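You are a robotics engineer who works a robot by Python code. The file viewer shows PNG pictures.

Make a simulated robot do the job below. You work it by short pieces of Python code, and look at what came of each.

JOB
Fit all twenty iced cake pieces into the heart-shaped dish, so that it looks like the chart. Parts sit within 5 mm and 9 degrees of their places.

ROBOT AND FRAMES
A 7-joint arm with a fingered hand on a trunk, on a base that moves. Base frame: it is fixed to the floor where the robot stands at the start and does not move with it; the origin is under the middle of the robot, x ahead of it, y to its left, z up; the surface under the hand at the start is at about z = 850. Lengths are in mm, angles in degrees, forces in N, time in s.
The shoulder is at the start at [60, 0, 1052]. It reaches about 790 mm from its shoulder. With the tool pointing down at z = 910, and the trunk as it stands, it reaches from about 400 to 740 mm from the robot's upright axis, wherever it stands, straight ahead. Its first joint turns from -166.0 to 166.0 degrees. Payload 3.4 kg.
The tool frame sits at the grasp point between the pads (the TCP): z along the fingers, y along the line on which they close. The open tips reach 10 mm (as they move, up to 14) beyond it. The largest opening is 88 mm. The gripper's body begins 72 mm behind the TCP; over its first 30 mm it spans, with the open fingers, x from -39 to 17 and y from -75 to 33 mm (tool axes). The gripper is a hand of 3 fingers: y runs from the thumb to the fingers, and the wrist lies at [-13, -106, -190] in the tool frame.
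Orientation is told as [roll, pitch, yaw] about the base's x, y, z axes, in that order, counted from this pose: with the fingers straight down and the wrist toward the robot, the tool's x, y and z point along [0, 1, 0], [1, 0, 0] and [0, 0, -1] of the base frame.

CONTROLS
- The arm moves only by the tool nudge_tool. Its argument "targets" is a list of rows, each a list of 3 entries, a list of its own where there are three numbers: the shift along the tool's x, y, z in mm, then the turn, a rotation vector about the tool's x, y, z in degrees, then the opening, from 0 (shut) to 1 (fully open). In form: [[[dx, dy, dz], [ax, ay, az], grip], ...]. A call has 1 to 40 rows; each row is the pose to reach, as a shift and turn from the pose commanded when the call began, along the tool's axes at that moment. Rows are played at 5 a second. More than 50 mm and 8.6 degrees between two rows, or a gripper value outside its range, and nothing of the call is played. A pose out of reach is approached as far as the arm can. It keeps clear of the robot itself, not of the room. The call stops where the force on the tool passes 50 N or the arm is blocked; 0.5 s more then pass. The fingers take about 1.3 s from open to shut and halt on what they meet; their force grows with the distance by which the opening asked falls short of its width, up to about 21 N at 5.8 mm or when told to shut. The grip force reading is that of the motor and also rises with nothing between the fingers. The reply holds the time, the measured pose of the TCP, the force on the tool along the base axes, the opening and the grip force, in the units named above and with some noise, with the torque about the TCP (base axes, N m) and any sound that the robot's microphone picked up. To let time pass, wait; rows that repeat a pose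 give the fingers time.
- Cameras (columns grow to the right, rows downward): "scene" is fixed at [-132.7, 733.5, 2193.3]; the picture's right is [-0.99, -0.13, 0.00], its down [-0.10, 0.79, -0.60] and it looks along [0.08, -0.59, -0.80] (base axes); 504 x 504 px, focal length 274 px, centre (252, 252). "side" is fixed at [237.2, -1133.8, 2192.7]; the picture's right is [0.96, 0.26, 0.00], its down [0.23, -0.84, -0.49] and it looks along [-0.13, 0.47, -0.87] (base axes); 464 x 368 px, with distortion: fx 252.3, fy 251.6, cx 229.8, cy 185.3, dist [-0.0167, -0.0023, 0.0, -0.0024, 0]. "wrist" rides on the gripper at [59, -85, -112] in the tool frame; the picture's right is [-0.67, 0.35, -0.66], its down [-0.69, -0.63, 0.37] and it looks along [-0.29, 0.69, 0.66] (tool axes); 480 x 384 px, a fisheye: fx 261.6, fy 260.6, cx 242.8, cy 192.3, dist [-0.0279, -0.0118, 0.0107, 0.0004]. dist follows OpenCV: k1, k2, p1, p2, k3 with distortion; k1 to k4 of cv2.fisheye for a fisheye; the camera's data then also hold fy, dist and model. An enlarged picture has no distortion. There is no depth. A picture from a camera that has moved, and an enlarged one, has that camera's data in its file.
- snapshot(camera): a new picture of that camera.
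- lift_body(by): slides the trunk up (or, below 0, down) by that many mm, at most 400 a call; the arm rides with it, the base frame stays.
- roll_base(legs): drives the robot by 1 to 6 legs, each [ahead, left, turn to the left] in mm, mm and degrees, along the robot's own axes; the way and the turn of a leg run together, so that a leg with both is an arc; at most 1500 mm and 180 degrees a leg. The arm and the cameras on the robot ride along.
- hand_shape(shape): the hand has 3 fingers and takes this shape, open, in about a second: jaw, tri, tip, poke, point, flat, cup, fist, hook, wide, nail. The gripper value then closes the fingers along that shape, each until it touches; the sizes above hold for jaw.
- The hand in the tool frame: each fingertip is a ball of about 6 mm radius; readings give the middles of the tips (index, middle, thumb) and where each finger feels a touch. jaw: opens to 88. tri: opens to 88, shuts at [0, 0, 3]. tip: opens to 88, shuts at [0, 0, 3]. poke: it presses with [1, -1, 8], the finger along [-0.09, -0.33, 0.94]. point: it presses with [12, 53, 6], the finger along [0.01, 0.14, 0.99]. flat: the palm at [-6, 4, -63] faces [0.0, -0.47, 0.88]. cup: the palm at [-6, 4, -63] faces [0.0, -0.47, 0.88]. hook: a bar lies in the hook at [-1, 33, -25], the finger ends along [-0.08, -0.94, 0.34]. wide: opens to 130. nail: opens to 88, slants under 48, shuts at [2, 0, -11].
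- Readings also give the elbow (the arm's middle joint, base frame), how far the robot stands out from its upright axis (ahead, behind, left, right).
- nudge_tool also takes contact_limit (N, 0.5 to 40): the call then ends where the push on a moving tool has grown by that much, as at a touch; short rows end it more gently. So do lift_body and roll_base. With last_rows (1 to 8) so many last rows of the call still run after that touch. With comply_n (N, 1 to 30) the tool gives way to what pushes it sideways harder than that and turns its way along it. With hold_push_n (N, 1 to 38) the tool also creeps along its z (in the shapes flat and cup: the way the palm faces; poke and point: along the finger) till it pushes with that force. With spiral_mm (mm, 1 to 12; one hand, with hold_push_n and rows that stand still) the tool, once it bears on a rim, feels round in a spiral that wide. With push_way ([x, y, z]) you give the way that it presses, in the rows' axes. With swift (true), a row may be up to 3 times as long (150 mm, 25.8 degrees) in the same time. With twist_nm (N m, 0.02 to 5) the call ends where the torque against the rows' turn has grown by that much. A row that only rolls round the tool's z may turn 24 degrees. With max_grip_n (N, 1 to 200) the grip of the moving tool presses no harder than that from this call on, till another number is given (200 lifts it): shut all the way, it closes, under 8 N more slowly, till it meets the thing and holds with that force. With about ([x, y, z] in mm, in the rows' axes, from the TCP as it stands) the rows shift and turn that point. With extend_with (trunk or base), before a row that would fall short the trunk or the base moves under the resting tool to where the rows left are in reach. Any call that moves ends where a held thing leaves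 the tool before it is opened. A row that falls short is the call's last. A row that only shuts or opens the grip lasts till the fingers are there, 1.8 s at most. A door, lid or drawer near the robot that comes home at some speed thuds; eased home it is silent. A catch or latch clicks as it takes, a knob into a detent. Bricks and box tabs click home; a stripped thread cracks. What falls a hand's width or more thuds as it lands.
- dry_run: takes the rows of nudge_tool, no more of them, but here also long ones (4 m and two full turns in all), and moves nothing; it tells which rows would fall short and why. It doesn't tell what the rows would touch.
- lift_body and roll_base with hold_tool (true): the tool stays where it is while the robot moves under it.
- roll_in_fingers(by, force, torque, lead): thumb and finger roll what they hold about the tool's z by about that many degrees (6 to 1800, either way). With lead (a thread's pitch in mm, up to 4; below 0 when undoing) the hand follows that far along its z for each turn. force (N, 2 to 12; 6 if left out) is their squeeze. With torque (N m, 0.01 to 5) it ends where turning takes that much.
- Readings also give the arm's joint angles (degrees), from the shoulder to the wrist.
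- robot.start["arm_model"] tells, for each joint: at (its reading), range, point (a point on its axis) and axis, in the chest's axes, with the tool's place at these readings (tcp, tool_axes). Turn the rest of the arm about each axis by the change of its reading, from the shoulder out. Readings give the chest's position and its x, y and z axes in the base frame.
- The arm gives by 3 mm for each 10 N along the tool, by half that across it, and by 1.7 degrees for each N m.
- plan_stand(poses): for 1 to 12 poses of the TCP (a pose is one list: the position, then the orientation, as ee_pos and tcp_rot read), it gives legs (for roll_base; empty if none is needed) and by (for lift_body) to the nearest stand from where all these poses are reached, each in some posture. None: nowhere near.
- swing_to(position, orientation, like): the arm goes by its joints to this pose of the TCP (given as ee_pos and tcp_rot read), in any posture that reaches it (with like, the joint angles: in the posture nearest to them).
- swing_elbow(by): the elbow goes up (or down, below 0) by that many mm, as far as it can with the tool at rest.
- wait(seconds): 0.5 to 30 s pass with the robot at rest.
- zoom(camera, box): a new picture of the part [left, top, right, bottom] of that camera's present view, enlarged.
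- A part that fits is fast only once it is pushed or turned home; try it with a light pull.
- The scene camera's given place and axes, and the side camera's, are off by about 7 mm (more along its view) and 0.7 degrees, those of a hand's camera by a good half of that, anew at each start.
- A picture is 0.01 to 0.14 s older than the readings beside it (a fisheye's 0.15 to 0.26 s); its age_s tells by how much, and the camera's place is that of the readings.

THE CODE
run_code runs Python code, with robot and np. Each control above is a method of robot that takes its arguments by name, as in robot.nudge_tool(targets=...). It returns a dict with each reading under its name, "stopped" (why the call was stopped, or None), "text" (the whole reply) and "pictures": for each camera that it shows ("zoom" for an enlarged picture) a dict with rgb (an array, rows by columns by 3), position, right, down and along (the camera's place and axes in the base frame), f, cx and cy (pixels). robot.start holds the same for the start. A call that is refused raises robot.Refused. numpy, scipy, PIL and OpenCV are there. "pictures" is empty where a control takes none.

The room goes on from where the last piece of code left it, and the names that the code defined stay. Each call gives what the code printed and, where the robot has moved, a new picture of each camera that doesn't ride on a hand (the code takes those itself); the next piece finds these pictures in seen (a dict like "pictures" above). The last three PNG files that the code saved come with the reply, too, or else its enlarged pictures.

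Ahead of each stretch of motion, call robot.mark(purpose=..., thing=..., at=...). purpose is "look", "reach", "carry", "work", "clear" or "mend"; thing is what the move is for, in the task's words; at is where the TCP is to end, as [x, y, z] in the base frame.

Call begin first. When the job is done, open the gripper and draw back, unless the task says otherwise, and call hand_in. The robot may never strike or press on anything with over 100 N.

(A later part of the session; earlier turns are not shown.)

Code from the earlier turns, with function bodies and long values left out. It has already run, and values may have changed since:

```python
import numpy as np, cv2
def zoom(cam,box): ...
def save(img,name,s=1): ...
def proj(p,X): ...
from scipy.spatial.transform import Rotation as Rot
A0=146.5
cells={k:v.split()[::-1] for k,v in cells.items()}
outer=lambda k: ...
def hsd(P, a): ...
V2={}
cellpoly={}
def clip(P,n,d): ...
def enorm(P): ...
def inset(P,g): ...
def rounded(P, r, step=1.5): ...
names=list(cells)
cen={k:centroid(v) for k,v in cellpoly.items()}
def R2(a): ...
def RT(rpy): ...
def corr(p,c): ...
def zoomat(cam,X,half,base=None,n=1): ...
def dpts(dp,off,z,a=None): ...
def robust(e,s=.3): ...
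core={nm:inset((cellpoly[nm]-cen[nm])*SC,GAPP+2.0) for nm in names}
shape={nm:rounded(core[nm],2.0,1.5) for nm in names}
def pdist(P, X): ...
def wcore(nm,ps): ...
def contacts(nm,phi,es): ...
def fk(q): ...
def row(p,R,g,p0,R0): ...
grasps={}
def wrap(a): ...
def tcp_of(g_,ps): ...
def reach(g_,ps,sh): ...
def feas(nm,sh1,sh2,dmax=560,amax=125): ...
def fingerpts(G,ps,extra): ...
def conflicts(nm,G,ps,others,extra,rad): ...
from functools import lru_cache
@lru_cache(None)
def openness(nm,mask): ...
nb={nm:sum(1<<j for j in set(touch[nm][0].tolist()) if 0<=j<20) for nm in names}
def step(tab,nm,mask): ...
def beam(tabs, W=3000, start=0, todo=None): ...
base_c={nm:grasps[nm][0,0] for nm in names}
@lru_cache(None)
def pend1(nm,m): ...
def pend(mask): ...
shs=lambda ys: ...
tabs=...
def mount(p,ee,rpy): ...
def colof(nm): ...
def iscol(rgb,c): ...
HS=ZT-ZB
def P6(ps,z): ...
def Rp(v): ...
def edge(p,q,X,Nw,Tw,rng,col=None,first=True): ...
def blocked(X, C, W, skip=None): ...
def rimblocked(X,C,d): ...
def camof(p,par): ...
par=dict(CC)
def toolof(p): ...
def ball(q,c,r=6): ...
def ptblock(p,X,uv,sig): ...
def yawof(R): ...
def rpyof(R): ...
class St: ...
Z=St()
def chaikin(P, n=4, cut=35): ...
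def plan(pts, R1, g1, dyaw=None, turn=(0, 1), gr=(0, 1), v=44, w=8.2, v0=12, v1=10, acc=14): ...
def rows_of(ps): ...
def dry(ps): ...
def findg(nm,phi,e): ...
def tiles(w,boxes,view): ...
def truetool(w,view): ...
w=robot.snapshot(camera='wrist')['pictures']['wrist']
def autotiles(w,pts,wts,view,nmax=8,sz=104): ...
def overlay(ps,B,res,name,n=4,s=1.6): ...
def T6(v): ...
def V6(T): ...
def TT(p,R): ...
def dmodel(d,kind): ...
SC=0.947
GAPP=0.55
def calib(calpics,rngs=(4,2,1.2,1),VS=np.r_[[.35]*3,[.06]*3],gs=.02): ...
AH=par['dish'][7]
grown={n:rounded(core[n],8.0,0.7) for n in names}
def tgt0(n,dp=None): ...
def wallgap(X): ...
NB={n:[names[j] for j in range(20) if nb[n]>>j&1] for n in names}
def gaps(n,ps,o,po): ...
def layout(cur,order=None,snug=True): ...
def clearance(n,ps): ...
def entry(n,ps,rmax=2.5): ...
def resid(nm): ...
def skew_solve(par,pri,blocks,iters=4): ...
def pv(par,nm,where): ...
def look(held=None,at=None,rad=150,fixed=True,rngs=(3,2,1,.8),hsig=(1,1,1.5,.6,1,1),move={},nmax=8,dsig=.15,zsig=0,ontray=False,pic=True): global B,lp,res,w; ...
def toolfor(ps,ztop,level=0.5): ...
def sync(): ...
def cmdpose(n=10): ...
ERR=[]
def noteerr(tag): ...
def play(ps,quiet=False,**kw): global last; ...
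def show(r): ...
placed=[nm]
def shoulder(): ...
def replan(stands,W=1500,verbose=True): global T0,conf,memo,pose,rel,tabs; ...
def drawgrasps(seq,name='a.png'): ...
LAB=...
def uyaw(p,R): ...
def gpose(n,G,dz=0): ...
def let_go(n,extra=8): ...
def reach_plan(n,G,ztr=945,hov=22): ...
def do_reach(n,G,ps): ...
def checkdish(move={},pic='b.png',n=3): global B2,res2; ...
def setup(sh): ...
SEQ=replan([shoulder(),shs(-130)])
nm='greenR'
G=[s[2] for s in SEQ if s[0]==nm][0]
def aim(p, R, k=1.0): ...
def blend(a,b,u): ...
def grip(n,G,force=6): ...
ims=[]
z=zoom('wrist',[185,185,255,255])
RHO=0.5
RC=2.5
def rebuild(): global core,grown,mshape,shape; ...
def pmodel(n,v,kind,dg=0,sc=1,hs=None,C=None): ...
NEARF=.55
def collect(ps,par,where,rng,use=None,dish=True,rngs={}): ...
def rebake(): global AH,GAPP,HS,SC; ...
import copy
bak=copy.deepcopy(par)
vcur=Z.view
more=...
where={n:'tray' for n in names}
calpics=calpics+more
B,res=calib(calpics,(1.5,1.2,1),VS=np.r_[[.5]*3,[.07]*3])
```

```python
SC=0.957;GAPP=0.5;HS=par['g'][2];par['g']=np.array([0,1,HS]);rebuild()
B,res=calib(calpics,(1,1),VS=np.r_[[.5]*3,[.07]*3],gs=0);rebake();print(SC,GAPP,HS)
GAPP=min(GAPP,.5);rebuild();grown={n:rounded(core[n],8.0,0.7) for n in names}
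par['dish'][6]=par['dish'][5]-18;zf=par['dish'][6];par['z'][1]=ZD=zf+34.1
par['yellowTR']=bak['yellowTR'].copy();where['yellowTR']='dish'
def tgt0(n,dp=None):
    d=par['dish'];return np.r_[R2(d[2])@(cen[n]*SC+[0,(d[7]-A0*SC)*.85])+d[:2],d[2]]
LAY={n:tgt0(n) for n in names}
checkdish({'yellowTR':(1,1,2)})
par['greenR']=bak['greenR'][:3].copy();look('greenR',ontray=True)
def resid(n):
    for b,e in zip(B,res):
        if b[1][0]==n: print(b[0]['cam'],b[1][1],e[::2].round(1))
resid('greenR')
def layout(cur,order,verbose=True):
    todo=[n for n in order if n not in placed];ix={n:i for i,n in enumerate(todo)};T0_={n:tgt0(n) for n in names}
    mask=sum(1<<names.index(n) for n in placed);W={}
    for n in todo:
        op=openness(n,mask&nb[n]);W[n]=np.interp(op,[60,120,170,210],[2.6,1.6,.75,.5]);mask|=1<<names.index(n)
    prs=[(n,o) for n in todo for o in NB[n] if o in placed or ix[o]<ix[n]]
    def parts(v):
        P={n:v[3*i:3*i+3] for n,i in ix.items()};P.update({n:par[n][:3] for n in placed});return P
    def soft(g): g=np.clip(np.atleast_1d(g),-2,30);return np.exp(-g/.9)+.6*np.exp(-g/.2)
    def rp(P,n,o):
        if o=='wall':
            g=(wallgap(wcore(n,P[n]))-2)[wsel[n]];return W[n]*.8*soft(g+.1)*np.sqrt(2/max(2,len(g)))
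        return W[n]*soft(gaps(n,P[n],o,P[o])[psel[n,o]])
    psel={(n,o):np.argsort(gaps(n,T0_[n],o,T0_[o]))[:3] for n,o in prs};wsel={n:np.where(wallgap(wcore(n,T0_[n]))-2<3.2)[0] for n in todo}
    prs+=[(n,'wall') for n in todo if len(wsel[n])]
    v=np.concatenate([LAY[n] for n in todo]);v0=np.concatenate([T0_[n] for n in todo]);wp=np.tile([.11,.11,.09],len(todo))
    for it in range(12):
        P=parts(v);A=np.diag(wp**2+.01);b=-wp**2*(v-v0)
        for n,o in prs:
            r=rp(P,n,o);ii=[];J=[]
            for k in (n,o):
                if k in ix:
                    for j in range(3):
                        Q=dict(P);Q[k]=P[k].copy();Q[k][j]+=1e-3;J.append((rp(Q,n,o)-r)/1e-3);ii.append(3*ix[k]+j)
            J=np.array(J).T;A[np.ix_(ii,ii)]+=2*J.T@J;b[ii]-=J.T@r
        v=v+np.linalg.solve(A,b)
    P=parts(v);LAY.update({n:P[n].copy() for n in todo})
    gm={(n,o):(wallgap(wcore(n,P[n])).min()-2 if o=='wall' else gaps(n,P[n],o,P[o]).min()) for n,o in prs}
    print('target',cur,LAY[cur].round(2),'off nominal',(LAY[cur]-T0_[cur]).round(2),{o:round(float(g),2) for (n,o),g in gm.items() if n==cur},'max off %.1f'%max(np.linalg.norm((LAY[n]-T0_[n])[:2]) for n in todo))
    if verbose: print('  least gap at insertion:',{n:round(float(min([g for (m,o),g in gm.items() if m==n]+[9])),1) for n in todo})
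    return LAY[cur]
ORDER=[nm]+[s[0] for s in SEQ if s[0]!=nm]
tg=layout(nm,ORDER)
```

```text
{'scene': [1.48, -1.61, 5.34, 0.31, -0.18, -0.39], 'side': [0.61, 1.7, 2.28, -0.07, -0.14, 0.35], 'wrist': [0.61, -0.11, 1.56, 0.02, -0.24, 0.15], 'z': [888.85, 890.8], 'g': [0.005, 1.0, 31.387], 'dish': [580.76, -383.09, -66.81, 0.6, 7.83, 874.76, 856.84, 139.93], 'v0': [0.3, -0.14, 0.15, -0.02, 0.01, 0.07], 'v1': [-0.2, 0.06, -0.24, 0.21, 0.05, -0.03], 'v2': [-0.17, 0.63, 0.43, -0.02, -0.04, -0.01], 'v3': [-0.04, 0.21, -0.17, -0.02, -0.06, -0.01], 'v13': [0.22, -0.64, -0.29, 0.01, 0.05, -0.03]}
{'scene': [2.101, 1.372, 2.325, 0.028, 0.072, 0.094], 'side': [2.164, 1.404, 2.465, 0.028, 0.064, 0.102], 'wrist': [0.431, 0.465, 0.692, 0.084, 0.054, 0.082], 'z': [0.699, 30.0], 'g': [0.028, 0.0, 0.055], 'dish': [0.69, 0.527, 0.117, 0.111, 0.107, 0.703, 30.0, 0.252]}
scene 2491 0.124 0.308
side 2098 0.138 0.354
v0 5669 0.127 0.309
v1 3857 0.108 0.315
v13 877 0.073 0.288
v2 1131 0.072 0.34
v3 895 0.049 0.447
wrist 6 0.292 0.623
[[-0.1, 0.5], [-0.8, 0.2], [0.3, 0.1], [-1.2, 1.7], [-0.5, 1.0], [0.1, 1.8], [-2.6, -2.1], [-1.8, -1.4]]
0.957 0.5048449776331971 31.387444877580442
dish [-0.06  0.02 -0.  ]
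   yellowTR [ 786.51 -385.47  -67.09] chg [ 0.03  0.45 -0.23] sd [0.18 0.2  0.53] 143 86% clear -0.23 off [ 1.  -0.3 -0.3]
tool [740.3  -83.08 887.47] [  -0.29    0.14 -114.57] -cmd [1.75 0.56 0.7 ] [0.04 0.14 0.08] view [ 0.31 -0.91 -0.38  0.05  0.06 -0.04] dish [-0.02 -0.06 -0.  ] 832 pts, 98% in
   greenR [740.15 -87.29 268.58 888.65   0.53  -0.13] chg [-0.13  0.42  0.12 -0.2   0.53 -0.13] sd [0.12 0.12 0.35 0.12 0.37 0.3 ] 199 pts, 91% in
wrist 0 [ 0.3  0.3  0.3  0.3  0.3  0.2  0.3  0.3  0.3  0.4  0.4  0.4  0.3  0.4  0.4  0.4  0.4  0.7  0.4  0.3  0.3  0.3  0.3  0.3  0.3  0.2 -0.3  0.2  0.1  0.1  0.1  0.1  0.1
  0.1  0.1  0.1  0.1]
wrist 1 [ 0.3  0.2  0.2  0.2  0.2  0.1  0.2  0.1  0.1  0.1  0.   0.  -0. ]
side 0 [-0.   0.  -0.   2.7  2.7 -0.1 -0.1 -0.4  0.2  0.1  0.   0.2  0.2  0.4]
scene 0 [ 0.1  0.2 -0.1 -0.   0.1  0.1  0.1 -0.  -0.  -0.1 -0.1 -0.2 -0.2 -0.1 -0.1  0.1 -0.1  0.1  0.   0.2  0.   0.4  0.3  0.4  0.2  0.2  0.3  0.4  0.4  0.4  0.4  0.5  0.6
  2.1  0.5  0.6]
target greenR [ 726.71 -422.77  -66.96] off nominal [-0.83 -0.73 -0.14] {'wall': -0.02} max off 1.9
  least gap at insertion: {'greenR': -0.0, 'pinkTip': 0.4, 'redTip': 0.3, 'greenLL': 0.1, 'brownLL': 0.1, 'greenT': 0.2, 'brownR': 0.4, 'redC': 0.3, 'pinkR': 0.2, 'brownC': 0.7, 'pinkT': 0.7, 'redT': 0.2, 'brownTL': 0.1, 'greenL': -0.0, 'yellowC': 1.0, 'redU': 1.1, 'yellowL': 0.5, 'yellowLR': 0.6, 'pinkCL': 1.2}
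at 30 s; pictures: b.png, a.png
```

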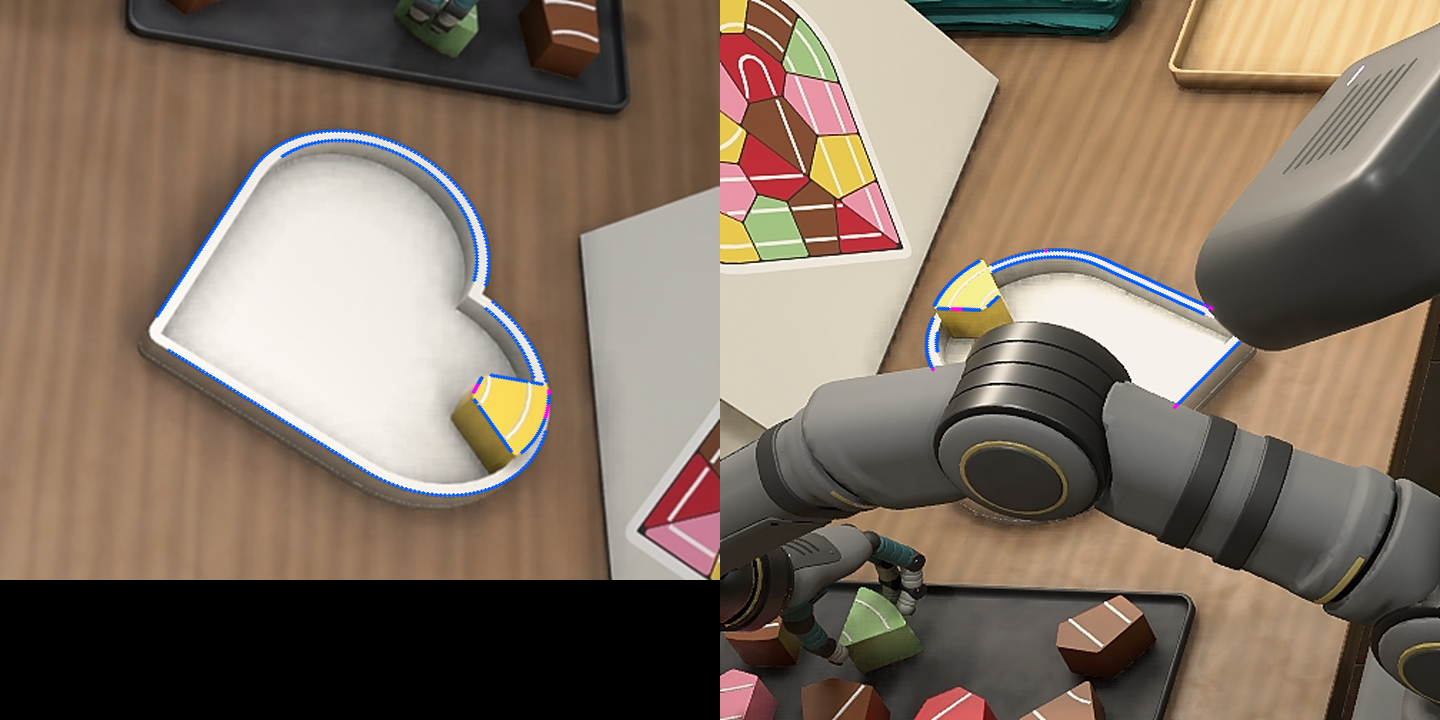

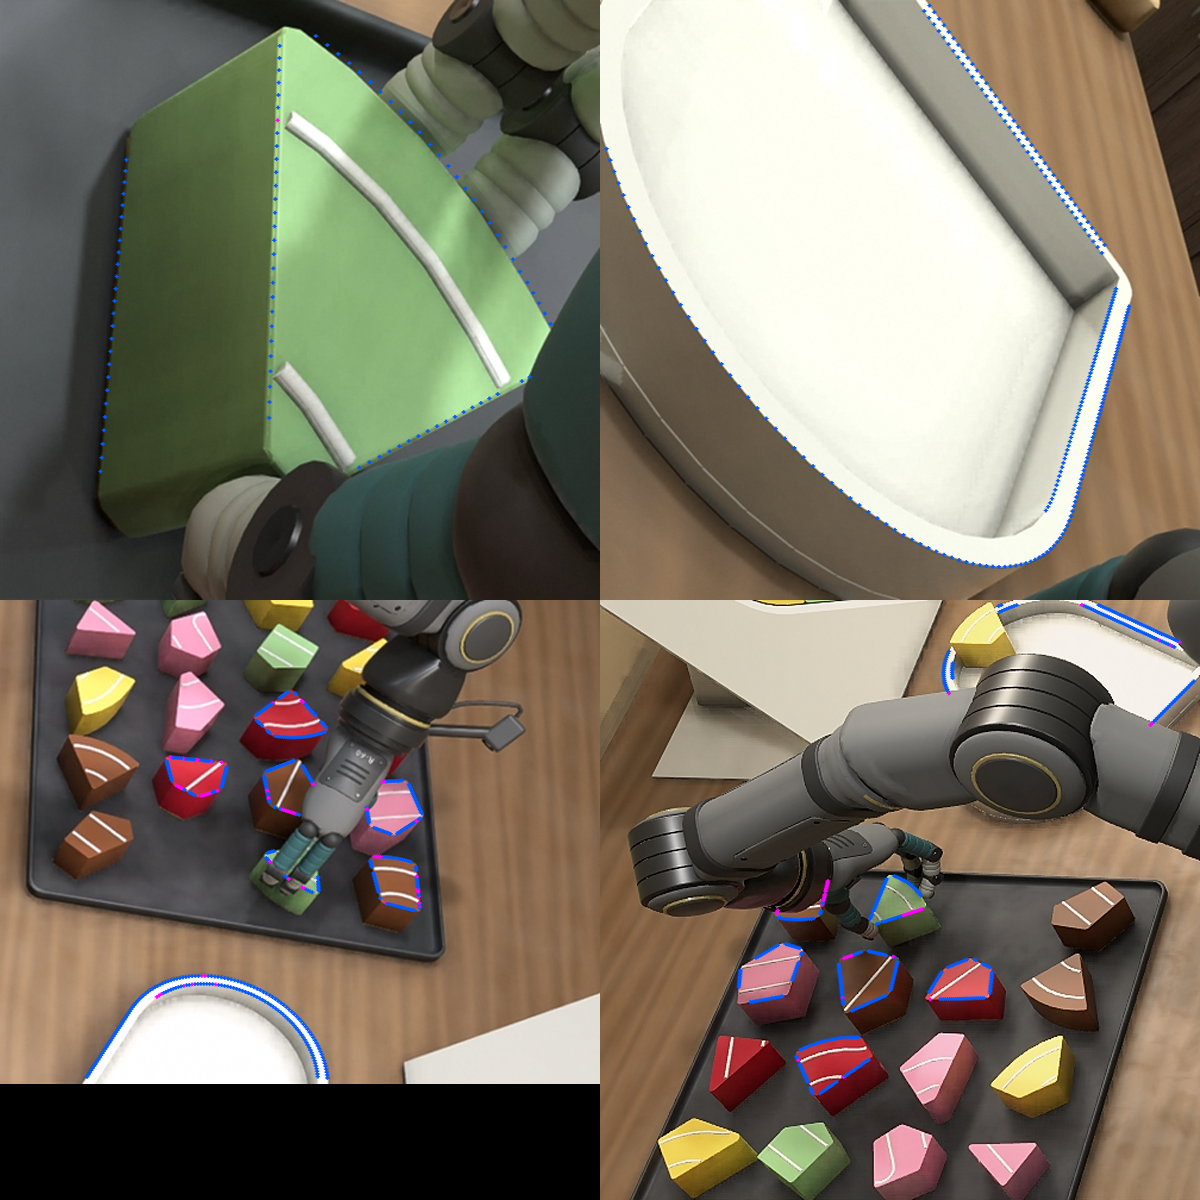

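```python
DOUT=0.0;EOFF={n:np.zeros(len(cells[n])) for n in names}
def edge_ids(n):
    # for every edge of the cell polygon: index of the cell's side, and whether it lies on the heart's outline
    P=cellpoly[n];ids=[];k=-1
    vs=[V2[v] for v in cells[n]]
    for p in P:
        if k+1<len(vs) and np.allclose(p,vs[k+1]): k+=1
        ids.append(k)
    ids=np.array(ids);c=cells[n];out=np.array([outer(c[i]) and outer(c[(i+1)%len(c)]) for i in ids]);return ids,out
def insetv(P,g):
    n_,L=enorm(P);Q=P+(P-P.mean(0))*.05
    Q=np.array([[-90,-90],[90,-90],[90,90],[-90,90.]])
    for ni,pi,l,gi in zip(n_,P,L,g):
        if l>1e-6: Q=clip(Q,ni,ni@pi-gi)
    return Q[np.linalg.norm(np.roll(Q,-1,0)-Q,axis=1)>1e-4]
def rebuild():
    global core,shape,mshape,mside,mout
    core={};shape={};mshape={};mside={};mout={}
    for n in names:
        P=(cellpoly[n]-cen[n])*SC;ids,out=edge_ids(n);g_=GAPP+DOUT*out+EOFF[n][ids]
        core[n]=insetv(P,g_+2.0);shape[n]=rounded(core[n],2.0,1.5);E,N_=shape[n]
        Q=insetv(P,g_);nn,L=enorm(Q);turn=np.degrees(np.arccos(np.clip((nn*np.roll(nn,1,0)).sum(1),-1,1)));cv_=Q[turn>12];tn=turn[turn>12]
        keep=(np.linalg.norm(E[:,None]-cv_,axis=-1)>1.2+RC*np.tan(np.radians(tn)/2)).all(1)
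        j=np.argmax(N_@enorm(P)[0].T,1);U=E/SC+cen[n];arc=out[j]&((np.abs(U[:,0])+U[:,1])*.5**.5>A0)
        mshape[n]=((E-.12*arc[:,None]*N_)[keep],N_[keep]);mside[n]=ids[j][keep];mout[n]=out[j][keep]
rebuild()
def edgestats():
    st_={}
    for b,e in zip(B,res):
        if b[1][0] in names and b[0]['cam']=='wrist':
            n=b[1][0]
            for s_,ee,sg in zip(mside[n][b[4]],e,b[6]):
                if abs(ee)<.8: st_.setdefault((n,s_),[]).append(ee)
    return st_
keep_=(par['yellowTR'].copy(),par['greenR'].copy());par['yellowTR']=np.array([661.68,-94.49,203.15]);par['greenR']=np.array([739.53,-88.65,267.66]);where={n:'tray' for n in names}
zkeep=par['z'][1]
for DOUT in (0.45,):
    SC=.962;GAPP=.5;rebuild();B,res=calib(calpics,(1.2,1),VS=np.r_[[.5]*3,[.07]*3]);rebake();print(SC,GAPP,HS)
    st_=edgestats();isout=lambda n,s:outer(cells[n][s]) and outer(cells[n][(s+1)%len(cells[n])])
    print('outer',np.round([np.mean(v) for (n,s),v in st_.items() if isout(n,s) and len(v)>20],2));x=[np.mean(v) for (n,s),v in st_.items() if not isout(n,s) and len(v)>20];print('inner',np.mean(x),np.std(x),np.max(np.abs(x)))
```

```text
{'scene': [2.64, -1.94, 2.81, 0.32, -0.17, -0.38], 'side': [-0.2, 1.88, -0.14, -0.06, -0.14, 0.36], 'wrist': [0.54, -0.2, 1.08, 0.01, -0.24, 0.16], 'z': [888.86, 890.86], 'g': [0.038, 1.002, 31.43], 'dish': [580.88, -383.45, -66.81, 0.6, 7.84, 874.77, 856.76, 140.13], 'v0': [0.27, -0.13, 0.0, -0.04, -0.01, 0.07], 'v1': [0.07, -0.32, -0.16, 0.21, 0.05, -0.03], 'v2': [-0.13, 0.62, 0.49, -0.01, -0.03, -0.01], 'v3': [-0.07, 0.25, -0.09, -0.02, -0.05, -0.01], 'v13': [0.08, -0.68, -0.32, 0.02, 0.05, -0.03]}
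{'scene': [2.132, 1.342, 2.717, 0.027, 0.07, 0.092], 'side': [2.194, 1.393, 2.842, 0.028, 0.063, 0.099], 'wrist': [0.404, 0.438, 0.69, 0.082, 0.053, 0.08], 'z': [0.657, 30.0], 'g': [0.044, 0.003, 0.063], 'dish': [0.679, 0.592, 0.114, 0.111, 0.107, 0.662, 30.0, 0.285]}
scene 2491 0.109 0.271
side 2094 0.135 0.339
v0 5679 0.104 0.257
v1 3857 0.083 0.262
v13 877 0.066 0.238
v2 1136 0.079 0.322
v3 895 0.055 0.375
wrist 6 0.186 0.532
[[0.0, 0.4], [-0.7, 0.2], [0.2, -0.1], [-1.1, 1.8], [-0.4, 0.9], [0.2, 1.6], [-2.1, -2.3], [-1.3, -1.4]]
0.9635510683653694 0.5383316461482576 31.42987684774294
outer [ 0.08  0.06  0.05  0.01  0.01 -0.03 -0.02  0.01 -0.07  0.1   0.09 -0.03  0.09 -0.  ]
inner -0.01114572897586443 0.09883796919957161 0.2708591713918636
at 30 s; pictures: none, as the robot has not moved
```

```python
for (n,s),v in st_.items():
    if len(v)>20: EOFF[n][s]+=.6*np.mean(v)
rebuild();grown={n:rounded(core[n],8.0,0.7) for n in names}
par['dish'][6]=zf=par['dish'][5]-18;par['z'][1]=ZD=zf+34.1
par['yellowTR']=keep_[0];where['yellowTR']='dish';par['greenR']=keep_[1][:3].copy()
def tgt0(n,dp=None):
    d=par['dish'];return np.r_[R2(d[2])@(cen[n]*SC+[0,(d[7]-A0*SC)*.75])+d[:2],d[2]]
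LAY={n:tgt0(n) for n in names}
checkdish({'yellowTR':(1,1,2)});look('greenR',ontray=True,pic=False);resid('greenR');noteerr('grasp')
tg=layout(nm,ORDER)
def entry(n,ps,rmax=3.5,want=2.6):
    best=(-9,None)
    for r_ in np.arange(0,rmax+.01,.25):
        for a in (np.arange(0,360,15) if r_ else [0]):
            q=ps+np.r_[R2(a)@[r_,0],0];c=min(clearance(n,q),want)-.06*r_
            if c>best[0]: best=(c,q)
    return best[1]
def hover_top(n):
    near=[o for o in placed if gaps(n,LAY[n],o,par[o]).min()<12]
    return (ZD+1.5 if near else par['dish'][5])+34+4
def toolfor(ps,ztop,dead=.8):
    v=V6(TT(Z.tp,Z.tR)@Z.inhand);tl=v[4:6];n=np.linalg.norm(tl);keep=tl*min(1,dead/max(n,1e-6))
    T=T6(np.r_[ps[:3],ztop,keep])@np.linalg.inv(Z.inhand);return T[:3,3],T[:3,:3]
def carry_plan(n,en,e=np.zeros(3)):
    hp,hR=toolfor(en,hover_top(n));hR=RT([0,0,yawof(hR)]);hp=hp-e;zt=max(Z.p[2]+62,hp[2]+28)
    return plan([np.r_[Z.p[:2],Z.p[2]+62],np.r_[hp[:2],zt+6],hp],hR,0.0,dyaw=uyaw(hp,hR)-uyaw(Z.p,Z.R),turn=(42,18),v0=8,v1=4,acc=11)
en=entry(nm,tg);print(en-tg,clearance(nm,en))
ps=carry_plan(nm,en);d=dry(ps);print(len(ps),d)
if 'every' in d:
    robot.mark(purpose='carry',thing=LAB[nm],at=toolfor(tg,ZD)[0].round().tolist())
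    r=play(ps);look(nm);noteerr('hover');resid(nm)
```

```text
dish [-0.08  0.04 -0.  ]
   yellowTR [ 787.17 -385.84  -67.16] chg [ 0.67 -0.37 -0.07] sd [0.18 0.2  0.56] 137 90% clear -0.08 off [ 0.7 -0.1 -0.4]
tool [740.41 -83.   887.32] [  -0.3     0.13 -114.58] -cmd [1.87 0.63 0.55] [0.03 0.14 0.07] view [ 0.09 -0.83 -0.38  0.05  0.04 -0.04] dish [ 0.   -0.02  0.  ] 834 pts, 98% in
   greenR [740.41 -87.25 268.55 888.66   0.52  -0.31] chg [ 0.27  0.04 -0.03 -0.2   0.52 -0.31] sd [0.11 0.11 0.33 0.11 0.36 0.27] 197 pts, 92% in
wrist 0 [ 0.1  0.1  0.1  0.1  0.2  0.1  0.2  0.2  0.2  0.3  0.3  0.3  0.2  0.3  0.2  0.2  0.2  0.5  0.2  0.1  0.1  0.1  0.1  0.1  0.1  0.1  0.1  0.   0.1  0.   0.  -0.  -0.
 -0.   0.  -0.1]
wrist 1 [-0.1  0.1  0.1  0.1  0.1  0.1  0.   0.   0.   0.  -0.  -0.1 -0.1 -0.1]
side 0 [-0.3 -0.2 -0.2  2.5  2.9 -0.3 -0.4 -0.4  0.1  0.1  0.  -0.1  0.2  0.1]
scene 0 [-0.2 -0.1 -0.3 -0.2 -0.2 -0.1 -0.2 -0.3 -0.2 -0.3 -0.3 -0.2 -0.2 -0.2 -0.1 -0.  -0.1  0.1 -0.1  0.2 -0.1  0.3  0.2  0.3  0.1  0.1  0.3  0.3  0.3  0.3  0.4  0.5  0.6
  0.5  0.5]
target greenR [ 727.26 -423.58  -66.78] off nominal [-0.94 -0.78  0.03] {'wall': 0.02} max off 2.1
  least gap at insertion: {'greenR': 0.0, 'pinkTip': 0.4, 'redTip': 0.3, 'greenLL': 0.1, 'brownLL': 0.1, 'greenT': 0.2, 'brownR': 0.4, 'redC': 0.4, 'pinkR': 0.1, 'brownC': 0.7, 'pinkT': 0.9, 'redT': 0.2, 'brownTL': 0.1, 'greenL': 0.0, 'yellowC': 1.0, 'redU': 1.1, 'yellowL': 0.5, 'yellowLR': 0.6, 'pinkCL': 1.2}
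[0.71175237 2.65629602 0.        ] 2.731865866456041
13 every row is in reach
{'time': 33.1, 'ee_pos': [726.4, -417.7, 911.4], 'wrist_force': [-0.9, 0.5, -0.3], 'opening': 38.1, 'finger_force': 4.1, 'fingertips': [[4.9, 24.8, 2.8], [-9.2, 23.0, 2.9], [1.0, -26.4, 3.3]], 'joint angles': [37.0, 48.7, 0.8, 65.5, -41.3, 52.0, 80.2]} ['touch: [[6.3, 21.1, 2.9], [-7.7, 18.5, 3.6], [0.5, -23.1, 2.2]]']
tool [ 727.27 -417.85  912.15] [  0.19  -0.08 -89.85] -cmd [ 1.06 -0.79  0.73] [ 0.19 -0.08  0.05] view [ 0.01 -0.26 -0.03  0.01  0.03 -0.14] dish [ 0.01 -0.04 -0.  ] 672 pts, 98% in
  held greenR [ 729.59 -423.12  -67.57  913.55    0.8    -0.69] slip [ 0.55 -1.41 -0.85  0.04  0.41 -0.14] sd [0.13 0.2  0.42 0.21 0.58 0.38] 148 pts, 81% in
wrist 0 [-0.1 -0.1 -0.1  0.4 -0.  -0.1 -0.   0.   0.1  0.1  0.1  0.3 -0.   0.1  0.2  0.2 -0.4  0.4  0.4  0.3  0.3  0.   0.3  0.3  0.3  0.3 -0.1  0.2  0.2  0.2  0.2 -0.2 -0.2
 -0.3  0.3]
wrist 1 [ 0.1  0.1  0.1  0.  -0.  -0.  -0.  -0.1 -0.1 -0.2 -0.2 -0.2]
side 0 [ 0.2  0.2  2.5  0.4  1.   0.8 -0.8  0.8  0.   0.1  1.6 -0.1  0.   0.1  0.2  0.2  0.2  0.1  0.  -0.   0.6]
scene 0 [-0.   0.5  1.5  1.7  1.4 -0.6 -0.6]
at 33 s; pictures: scene, side, b.png, a.png
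```

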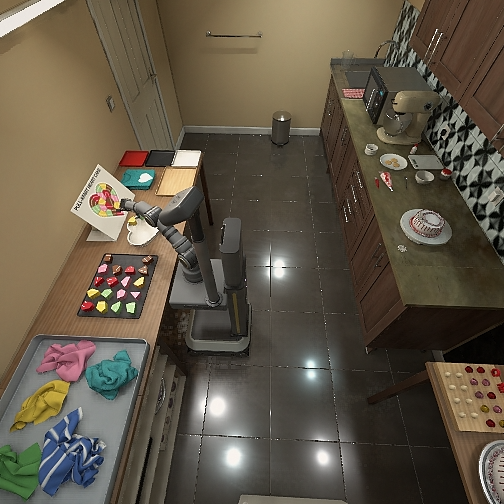

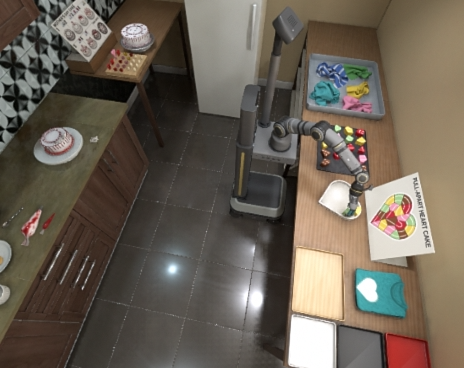

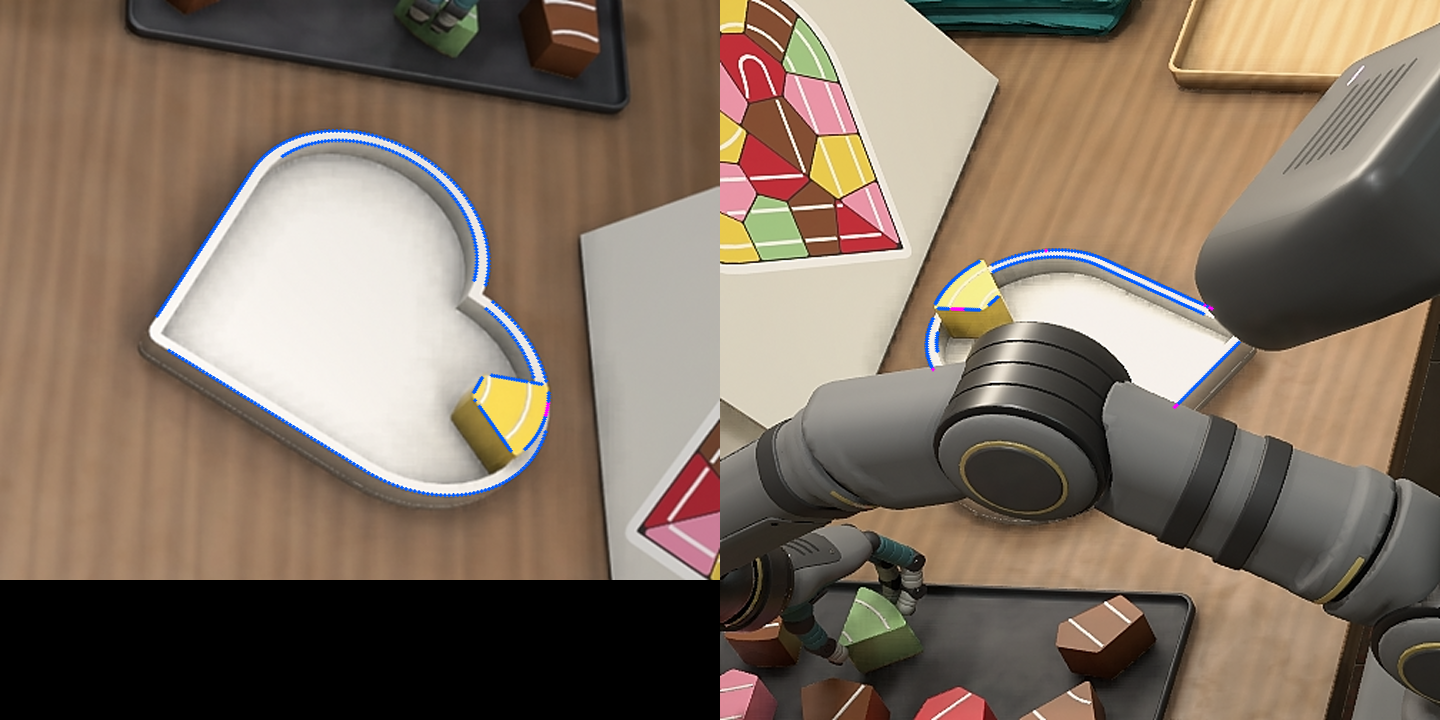

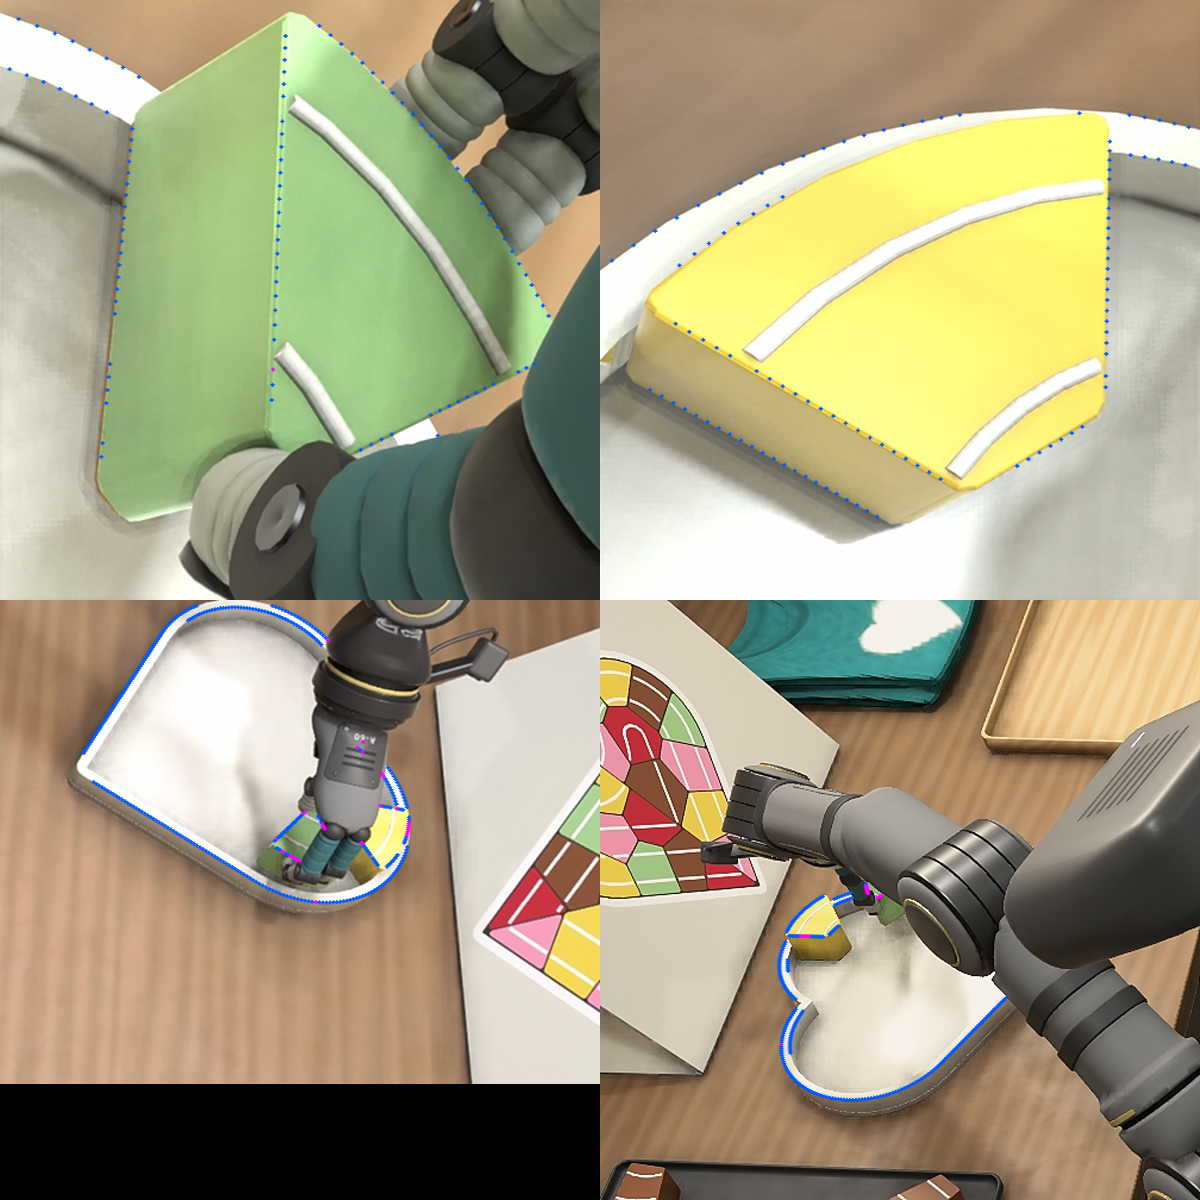

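```python
def setdown(n,tg,en,drop=False,limit=4):
    h0=par[n][3]-ZD;now=par[n][:3].copy();now[2]=tg[2]+wrap(now[2]-tg[2]);hend=13.0 if drop else -0.6
    top=(34+1.5) if hover_top(n)>ZD+30 else 18.   # height at which the foot enters
    seq=[(now+.7*(en-now),h0-.3*(h0-top)),(en,h0-.75*(h0-top)),(en,top-2)]
    h=top-2;slide=np.linalg.norm((en-tg)[:2])>.3;hs=hend+(3.5 if slide else 1.5)
    k=max(1,int(np.ceil((h-hs)/5)))
    seq+=[(en,h+(hs-h)*(i+1)/k) for i in range(k)]
    if slide: seq+=[(en+.55*(tg-en),hend+2.2),(en+.9*(tg-en),hend+1.4),(tg,hend+.7)]
    seq+=[(tg,hend)]
    ps=[aim(*toolfor(a,ZD+b))+(0.0,) for a,b in seq]
    robot.mark(purpose='carry',thing=LAB[n],at=ps[-1][0].round().tolist())
    r=play(ps,contact_limit=limit)
    look(n,hsig=(1,1,1.5,1,1.5,1.5),move={o:(.5,.5,1) for o in NB[n] if o in placed});noteerr('down')
    print('  off target',(par[n][:2]-tg[:2]).round(2),wrap(par[n][2]-tg[2]).round(2),'height',round(par[n][3]-ZD,2),'gaps',gapsof(n))
    return r
def gapsof(n):
    g={o:round(float(gaps(n,par[n],o,par[o]).min()),2) for o in NB[n] if o in placed};wg=wallgap(wcore(n,par[n])).min()-2
    if wg<6: g['wall']=round(float(wg),2)
    return g
r=setdown(nm,tg,en)
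```

```text
{'time': 35.4, 'ee_pos': [723.8, -417.8, 889.9], 'wrist_force': [0.8, 0.5, 0.9], 'opening': 38.3, 'finger_force': 4.2, 'fingertips': [[5.1, 25.4, 4.2], [-9.2, 23.0, 2.9], [-1.4, -27.2, 2.3]], 'joint angles': [36.7, 50.1, -0.1, 67.5, -42.1, 48.5, 81.8]} ['touch: [[6.0, 20.2, 3.9], [-8.2, 19.2, 3.4], [-0.1, -22.6, 1.5]]']
tool [ 725.96 -418.06  889.65] [  0.22  -0.22 -88.93] -cmd [ 2.16 -0.5   1.53] [ 0.39 -0.02  0.17] view [ 1.17 -1.99  1.43 -0.07 -0.04 -0.18] dish [-0.03  0.02  0.  ] 644 pts, 99% in
  held greenR [ 727.93 -423.3   -65.25  890.95    1.21   -0.31] slip [-0.43 -0.02  1.4  -0.11  0.54  0.41] sd [0.12 0.19 0.45 0.21 0.61 0.4 ] 141 pts, 82% in
  off target [0.67 0.28] 1.53 height 0.09 gaps {'wall': 0.06}
at 35 s; pictures: scene, side, a.png
```

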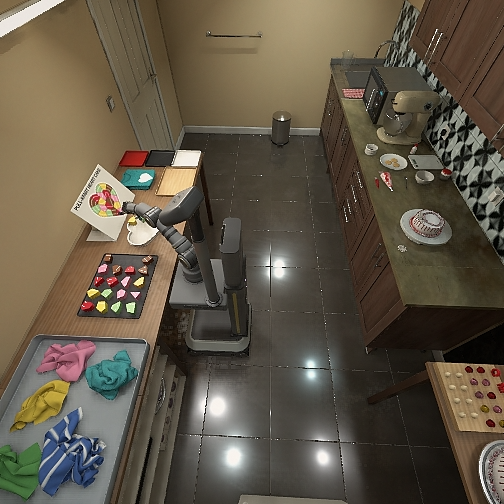

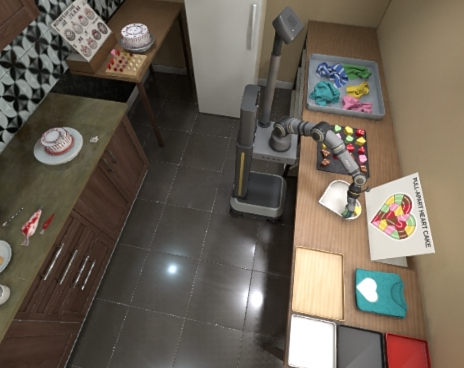

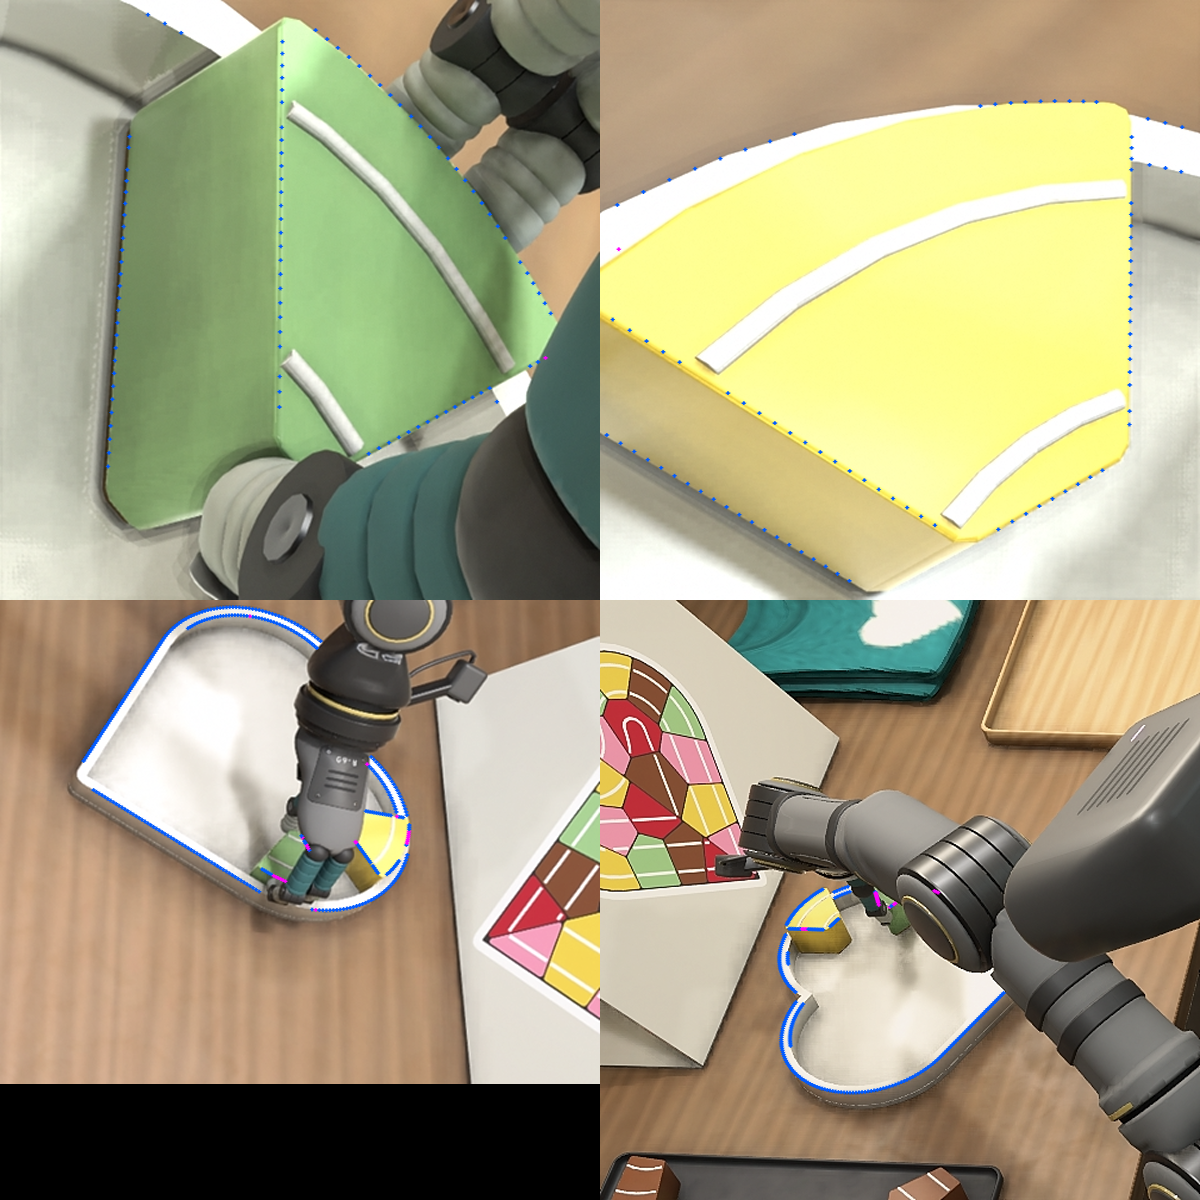

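```python
def done(n):
    placed.append(n);where[n]='dish';par[n]=par[n][:3].copy()
done(nm);prev=nm
def step(tab,n,mask):
    b=(999,-1,True);op=openness(n,mask&nb[n]);oc=(0 if op>200 else 4 if op>150 else 8 if op>100 else 12)
    for c,i,m1,m2 in tab[n]:
        if c>b[0]: break
        if m1&~mask: continue
        dr=bool(m2&mask);cc=c+dr*(6+.4*grasps[n][i,0])+oc*grasps[n][i,0]/40
        if cc<b[0]: b=(cc,i,dr)
    return b[0]+oc,b[1],b[2],op
@lru_cache(None)
def pend1(n,m):
    b=999;op=openness(n,m&nb[n]);oc=(0 if op>200 else 4 if op>150 else 8 if op>100 else 12)
    for t in tabs:
        for c,i,m1,m2 in t[n]: b=min(b,c+bool(m2&m)*(6+.4*grasps[n][i,0])+oc*grasps[n][i,0]/40)
    return b-base_c[n]+oc
def regrasps():
  for n in names:
    L=[];es=np.arange(-9,12.1,1.)
    for phi in range(0,360,2):
        c=contacts(n,phi,es);cl=contacts(n,phi,es-2.5);cr=contacts(n,phi,es+2.5);fl=np.maximum(np.abs(contacts(n,phi,es-6)[2,1]),np.abs(contacts(n,phi,es+6)[2,1]))
        for j,e in enumerate(es):
            ang=np.abs(np.array([c[:,1,j],cl[:,1,j],cr[:,1,j]])).max(0)
            mis=c[0,0,j]-c[1,0,j];fa=(c[0,1,j]+c[1,1,j])/2;net=abs(fa+c[2,1,j])/2;w_=(c[0,0,j]+c[1,0,j])/2-c[2,0,j]-12
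            cost=max(ang[2],0.75*ang[:2].max())+0.3*max(0,min(fl[j],50)-35)+0.5*net+2.0*abs(mis)+1.0*abs(e-0.5)+0.3*max(0,w_-50)
            if cost<50: L.append((cost,phi,e,((c[0,0,j]+c[1,0,j])/2+c[2,0,j])/2,w_,mis,*c[:,1,j]))
    grasps[n]=np.array(sorted(L));base_c[n]=grasps[n][0,0]
FX=np.array([5.2,-9.,0.]);regrasps()
SEQ=replan([shoulder(),shs(-130)],W=3000);drawgrasps(SEQ)
S2=replan([shoulder(),shs(20),shs(-130)],W=3000)
```

```text
total 454
  pinkTip   st0 drop 0 open 250 cost 35 phi 318 e 9 mid -5.5 w 37 mis 0.7 ang -3 -3 -2 [260.  39. 447. -76.]
  redTip    st0 drop 1 open 171 cost 32 phi 122 e 5 mid -6.5 w 49 mis 1.2 ang -5 -5 -1 [ 565. -108.  504.  112.]
  greenT    st1 drop 0 open 154 cost 33 phi 72 e -5 mid -1.0 w 44 mis -3.2 ang 18 8 1 [560. 120. 468.  36.]
  brownLL   st1 drop 0 open 233 cost 29 phi 58 e 1 mid -2.0 w 50 mis -4.0 ang 16 16 13 [300.  87. 320.  31.]
  redC      st1 drop 0 open 293 cost 19 phi 0 e 1 mid -3.2 w 39 mis 0.0 ang -0 -0 0 [409.  98. 361. -52.]
  pinkR     st1 drop 0 open 214 cost 29 phi 132 e -4 mid 1.3 w 50 mis -0.3 ang 31 -28 -3 [534. -97. 542. 110.]
  brownC    st1 drop 0 open 185 cost 15 phi 96 e 7 mid 1.1 w 54 mis 0.3 ang -1 -1 -4 [443. -83. 433.  69.]
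  pinkT     st1 drop 0 open 106 cost 28 phi 346 e 0 mid 1.9 w 34 mis 3.4 ang -13 -13 -14 [342. -53. 450. -68.]
  redT      st1 drop 0 open 166 cost 30 phi 82 e 3 mid -0.2 w 43 mis 3.0 ang -7 -18 -14 [466. -88. 419.  43.]
  brownTL   st1 drop 0 open 163 cost 30 phi 120 e -1 mid -6.7 w 50 mis 1.7 ang -0 -12 1 [302.  82. 453.  81.]
  greenL    st1 drop 0 open 194 cost 21 phi 326 e 1 mid -0.4 w 53 mis 2.5 ang -10 -10 -7 [ 383.   56.  428. -102.]
  pinkCL    st1 drop 0 open 164 cost 23 phi 28 e 1 mid -0.8 w 39 mis -2.1 ang 8 8 13 [354. -25. 332. -23.]
  yellowL   st1 drop 1 open 114 cost 16 phi 20 e 1 mid 1.4 w 38 mis 1.2 ang -5 -5 -10 [393. 115. 307. -38.]
  greenLL   st1 drop 1 open  26 cost 7 phi 140 e 3 mid 1.2 w 41 mis -0.2 ang 1 1 3 [459. -64. 435. 112.]
  brownR    st1 drop 0 open 122 cost 8 phi 2 e 0 mid -0.5 w 47 mis -0.2 ang 6 -4 3 [556.  97. 467. -40.]
  redU      st1 drop 1 open  28 cost 15 phi 288 e 1 mid -1.0 w 52 mis 1.0 ang -4 -4 10 [ 522.   10.  557. -122.]
  yellowLR  st1 drop 1 open  27 cost 17 phi 56 e 0 mid 1.0 w 43 mis 2.5 ang -7 -10 -7 [458. -21. 370.  32.]
  yellowC   st1 drop 1 open  27 cost 25 phi 0 e 11 mid -4.6 w 53 mis -0.0 ang 0 0 -3 [486.  17. 401. -57.]
total 445
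  pinkTip   st0 drop 0 open 250 cost 35 phi 318 e 9 mid -5.5 w 37 mis 0.7 ang -3 -3 -2 [260.  39. 447. -76.]
  redTip    st1 drop 1 open 171 cost 26 phi 114 e 1 mid -6.7 w 49 mis -0.8 ang 3 3 -0 [ 559. -110.  545.  108.]
  brownLL   st2 drop 0 open 233 cost 29 phi 58 e 1 mid -2.0 w 50 mis -4.0 ang 16 16 13 [300.  87. 320.  31.]
  pinkR     st2 drop 0 open 214 cost 29 phi 132 e -4 mid 1.3 w 50 mis -0.3 ang 31 -28 -3 [534. -97. 542. 110.]
  greenT    st2 drop 0 open 154 cost 33 phi 72 e -5 mid -1.0 w 44 mis -3.2 ang 18 8 1 [560. 120. 468.  36.]
  redC      st2 drop 0 open 293 cost 19 phi 0 e 1 mid -3.2 w 39 mis 0.0 ang -0 -0 0 [409.  98. 361. -52.]
  brownC    st2 drop 0 open 185 cost 15 phi 96 e 7 mid 1.1 w 54 mis 0.3 ang -1 -1 -4 [443. -83. 433.  69.]
  pinkT     st2 drop 0 open 106 cost 28 phi 346 e 0 mid 1.9 w 34 mis 3.4 ang -13 -13 -14 [342. -53. 450. -68.]
  redT      st2 drop 0 open 166 cost 30 phi 82 e 3 mid -0.2 w 43 mis 3.0 ang -7 -18 -14 [466. -88. 419.  43.]
  brownTL   st2 drop 0 open 163 cost 30 phi 120 e -1 mid -6.7 w 50 mis 1.7 ang -0 -12 1 [302.  82. 453.  81.]
  greenL    st2 drop 0 open 194 cost 21 phi 326 e 1 mid -0.4 w 53 mis 2.5 ang -10 -10 -7 [ 383.   56.  428. -102.]
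  pinkCL    st2 drop 0 open 164 cost 23 phi 28 e 1 mid -0.8 w 39 mis -2.1 ang 8 8 13 [354. -25. 332. -23.]
  yellowL   st2 drop 1 open 114 cost 16 phi 20 e 1 mid 1.4 w 38 mis 1.2 ang -5 -5 -10 [393. 115. 307. -38.]
  greenLL   st2 drop 1 open  26 cost 7 phi 140 e 3 mid 1.2 w 41 mis -0.2 ang 1 1 3 [459. -64. 435. 112.]
  brownR    st2 drop 0 open 122 cost 8 phi 2 e 0 mid -0.5 w 47 mis -0.2 ang 6 -4 3 [556.  97. 467. -40.]
  redU      st2 drop 1 open  28 cost 15 phi 288 e 1 mid -1.0 w 52 mis 1.0 ang -4 -4 10 [ 522.   10.  557. -122.]
  yellowLR  st2 drop 1 open  27 cost 17 phi 56 e 0 mid 1.0 w 43 mis 2.5 ang -7 -10 -7 [458. -21. 370.  32.]
  yellowC   st2 drop 1 open  27 cost 25 phi 0 e 11 mid -4.6 w 53 mis -0.0 ang 0 0 -3 [486.  17. 401. -57.]
at 35 s; pictures: a.png
```

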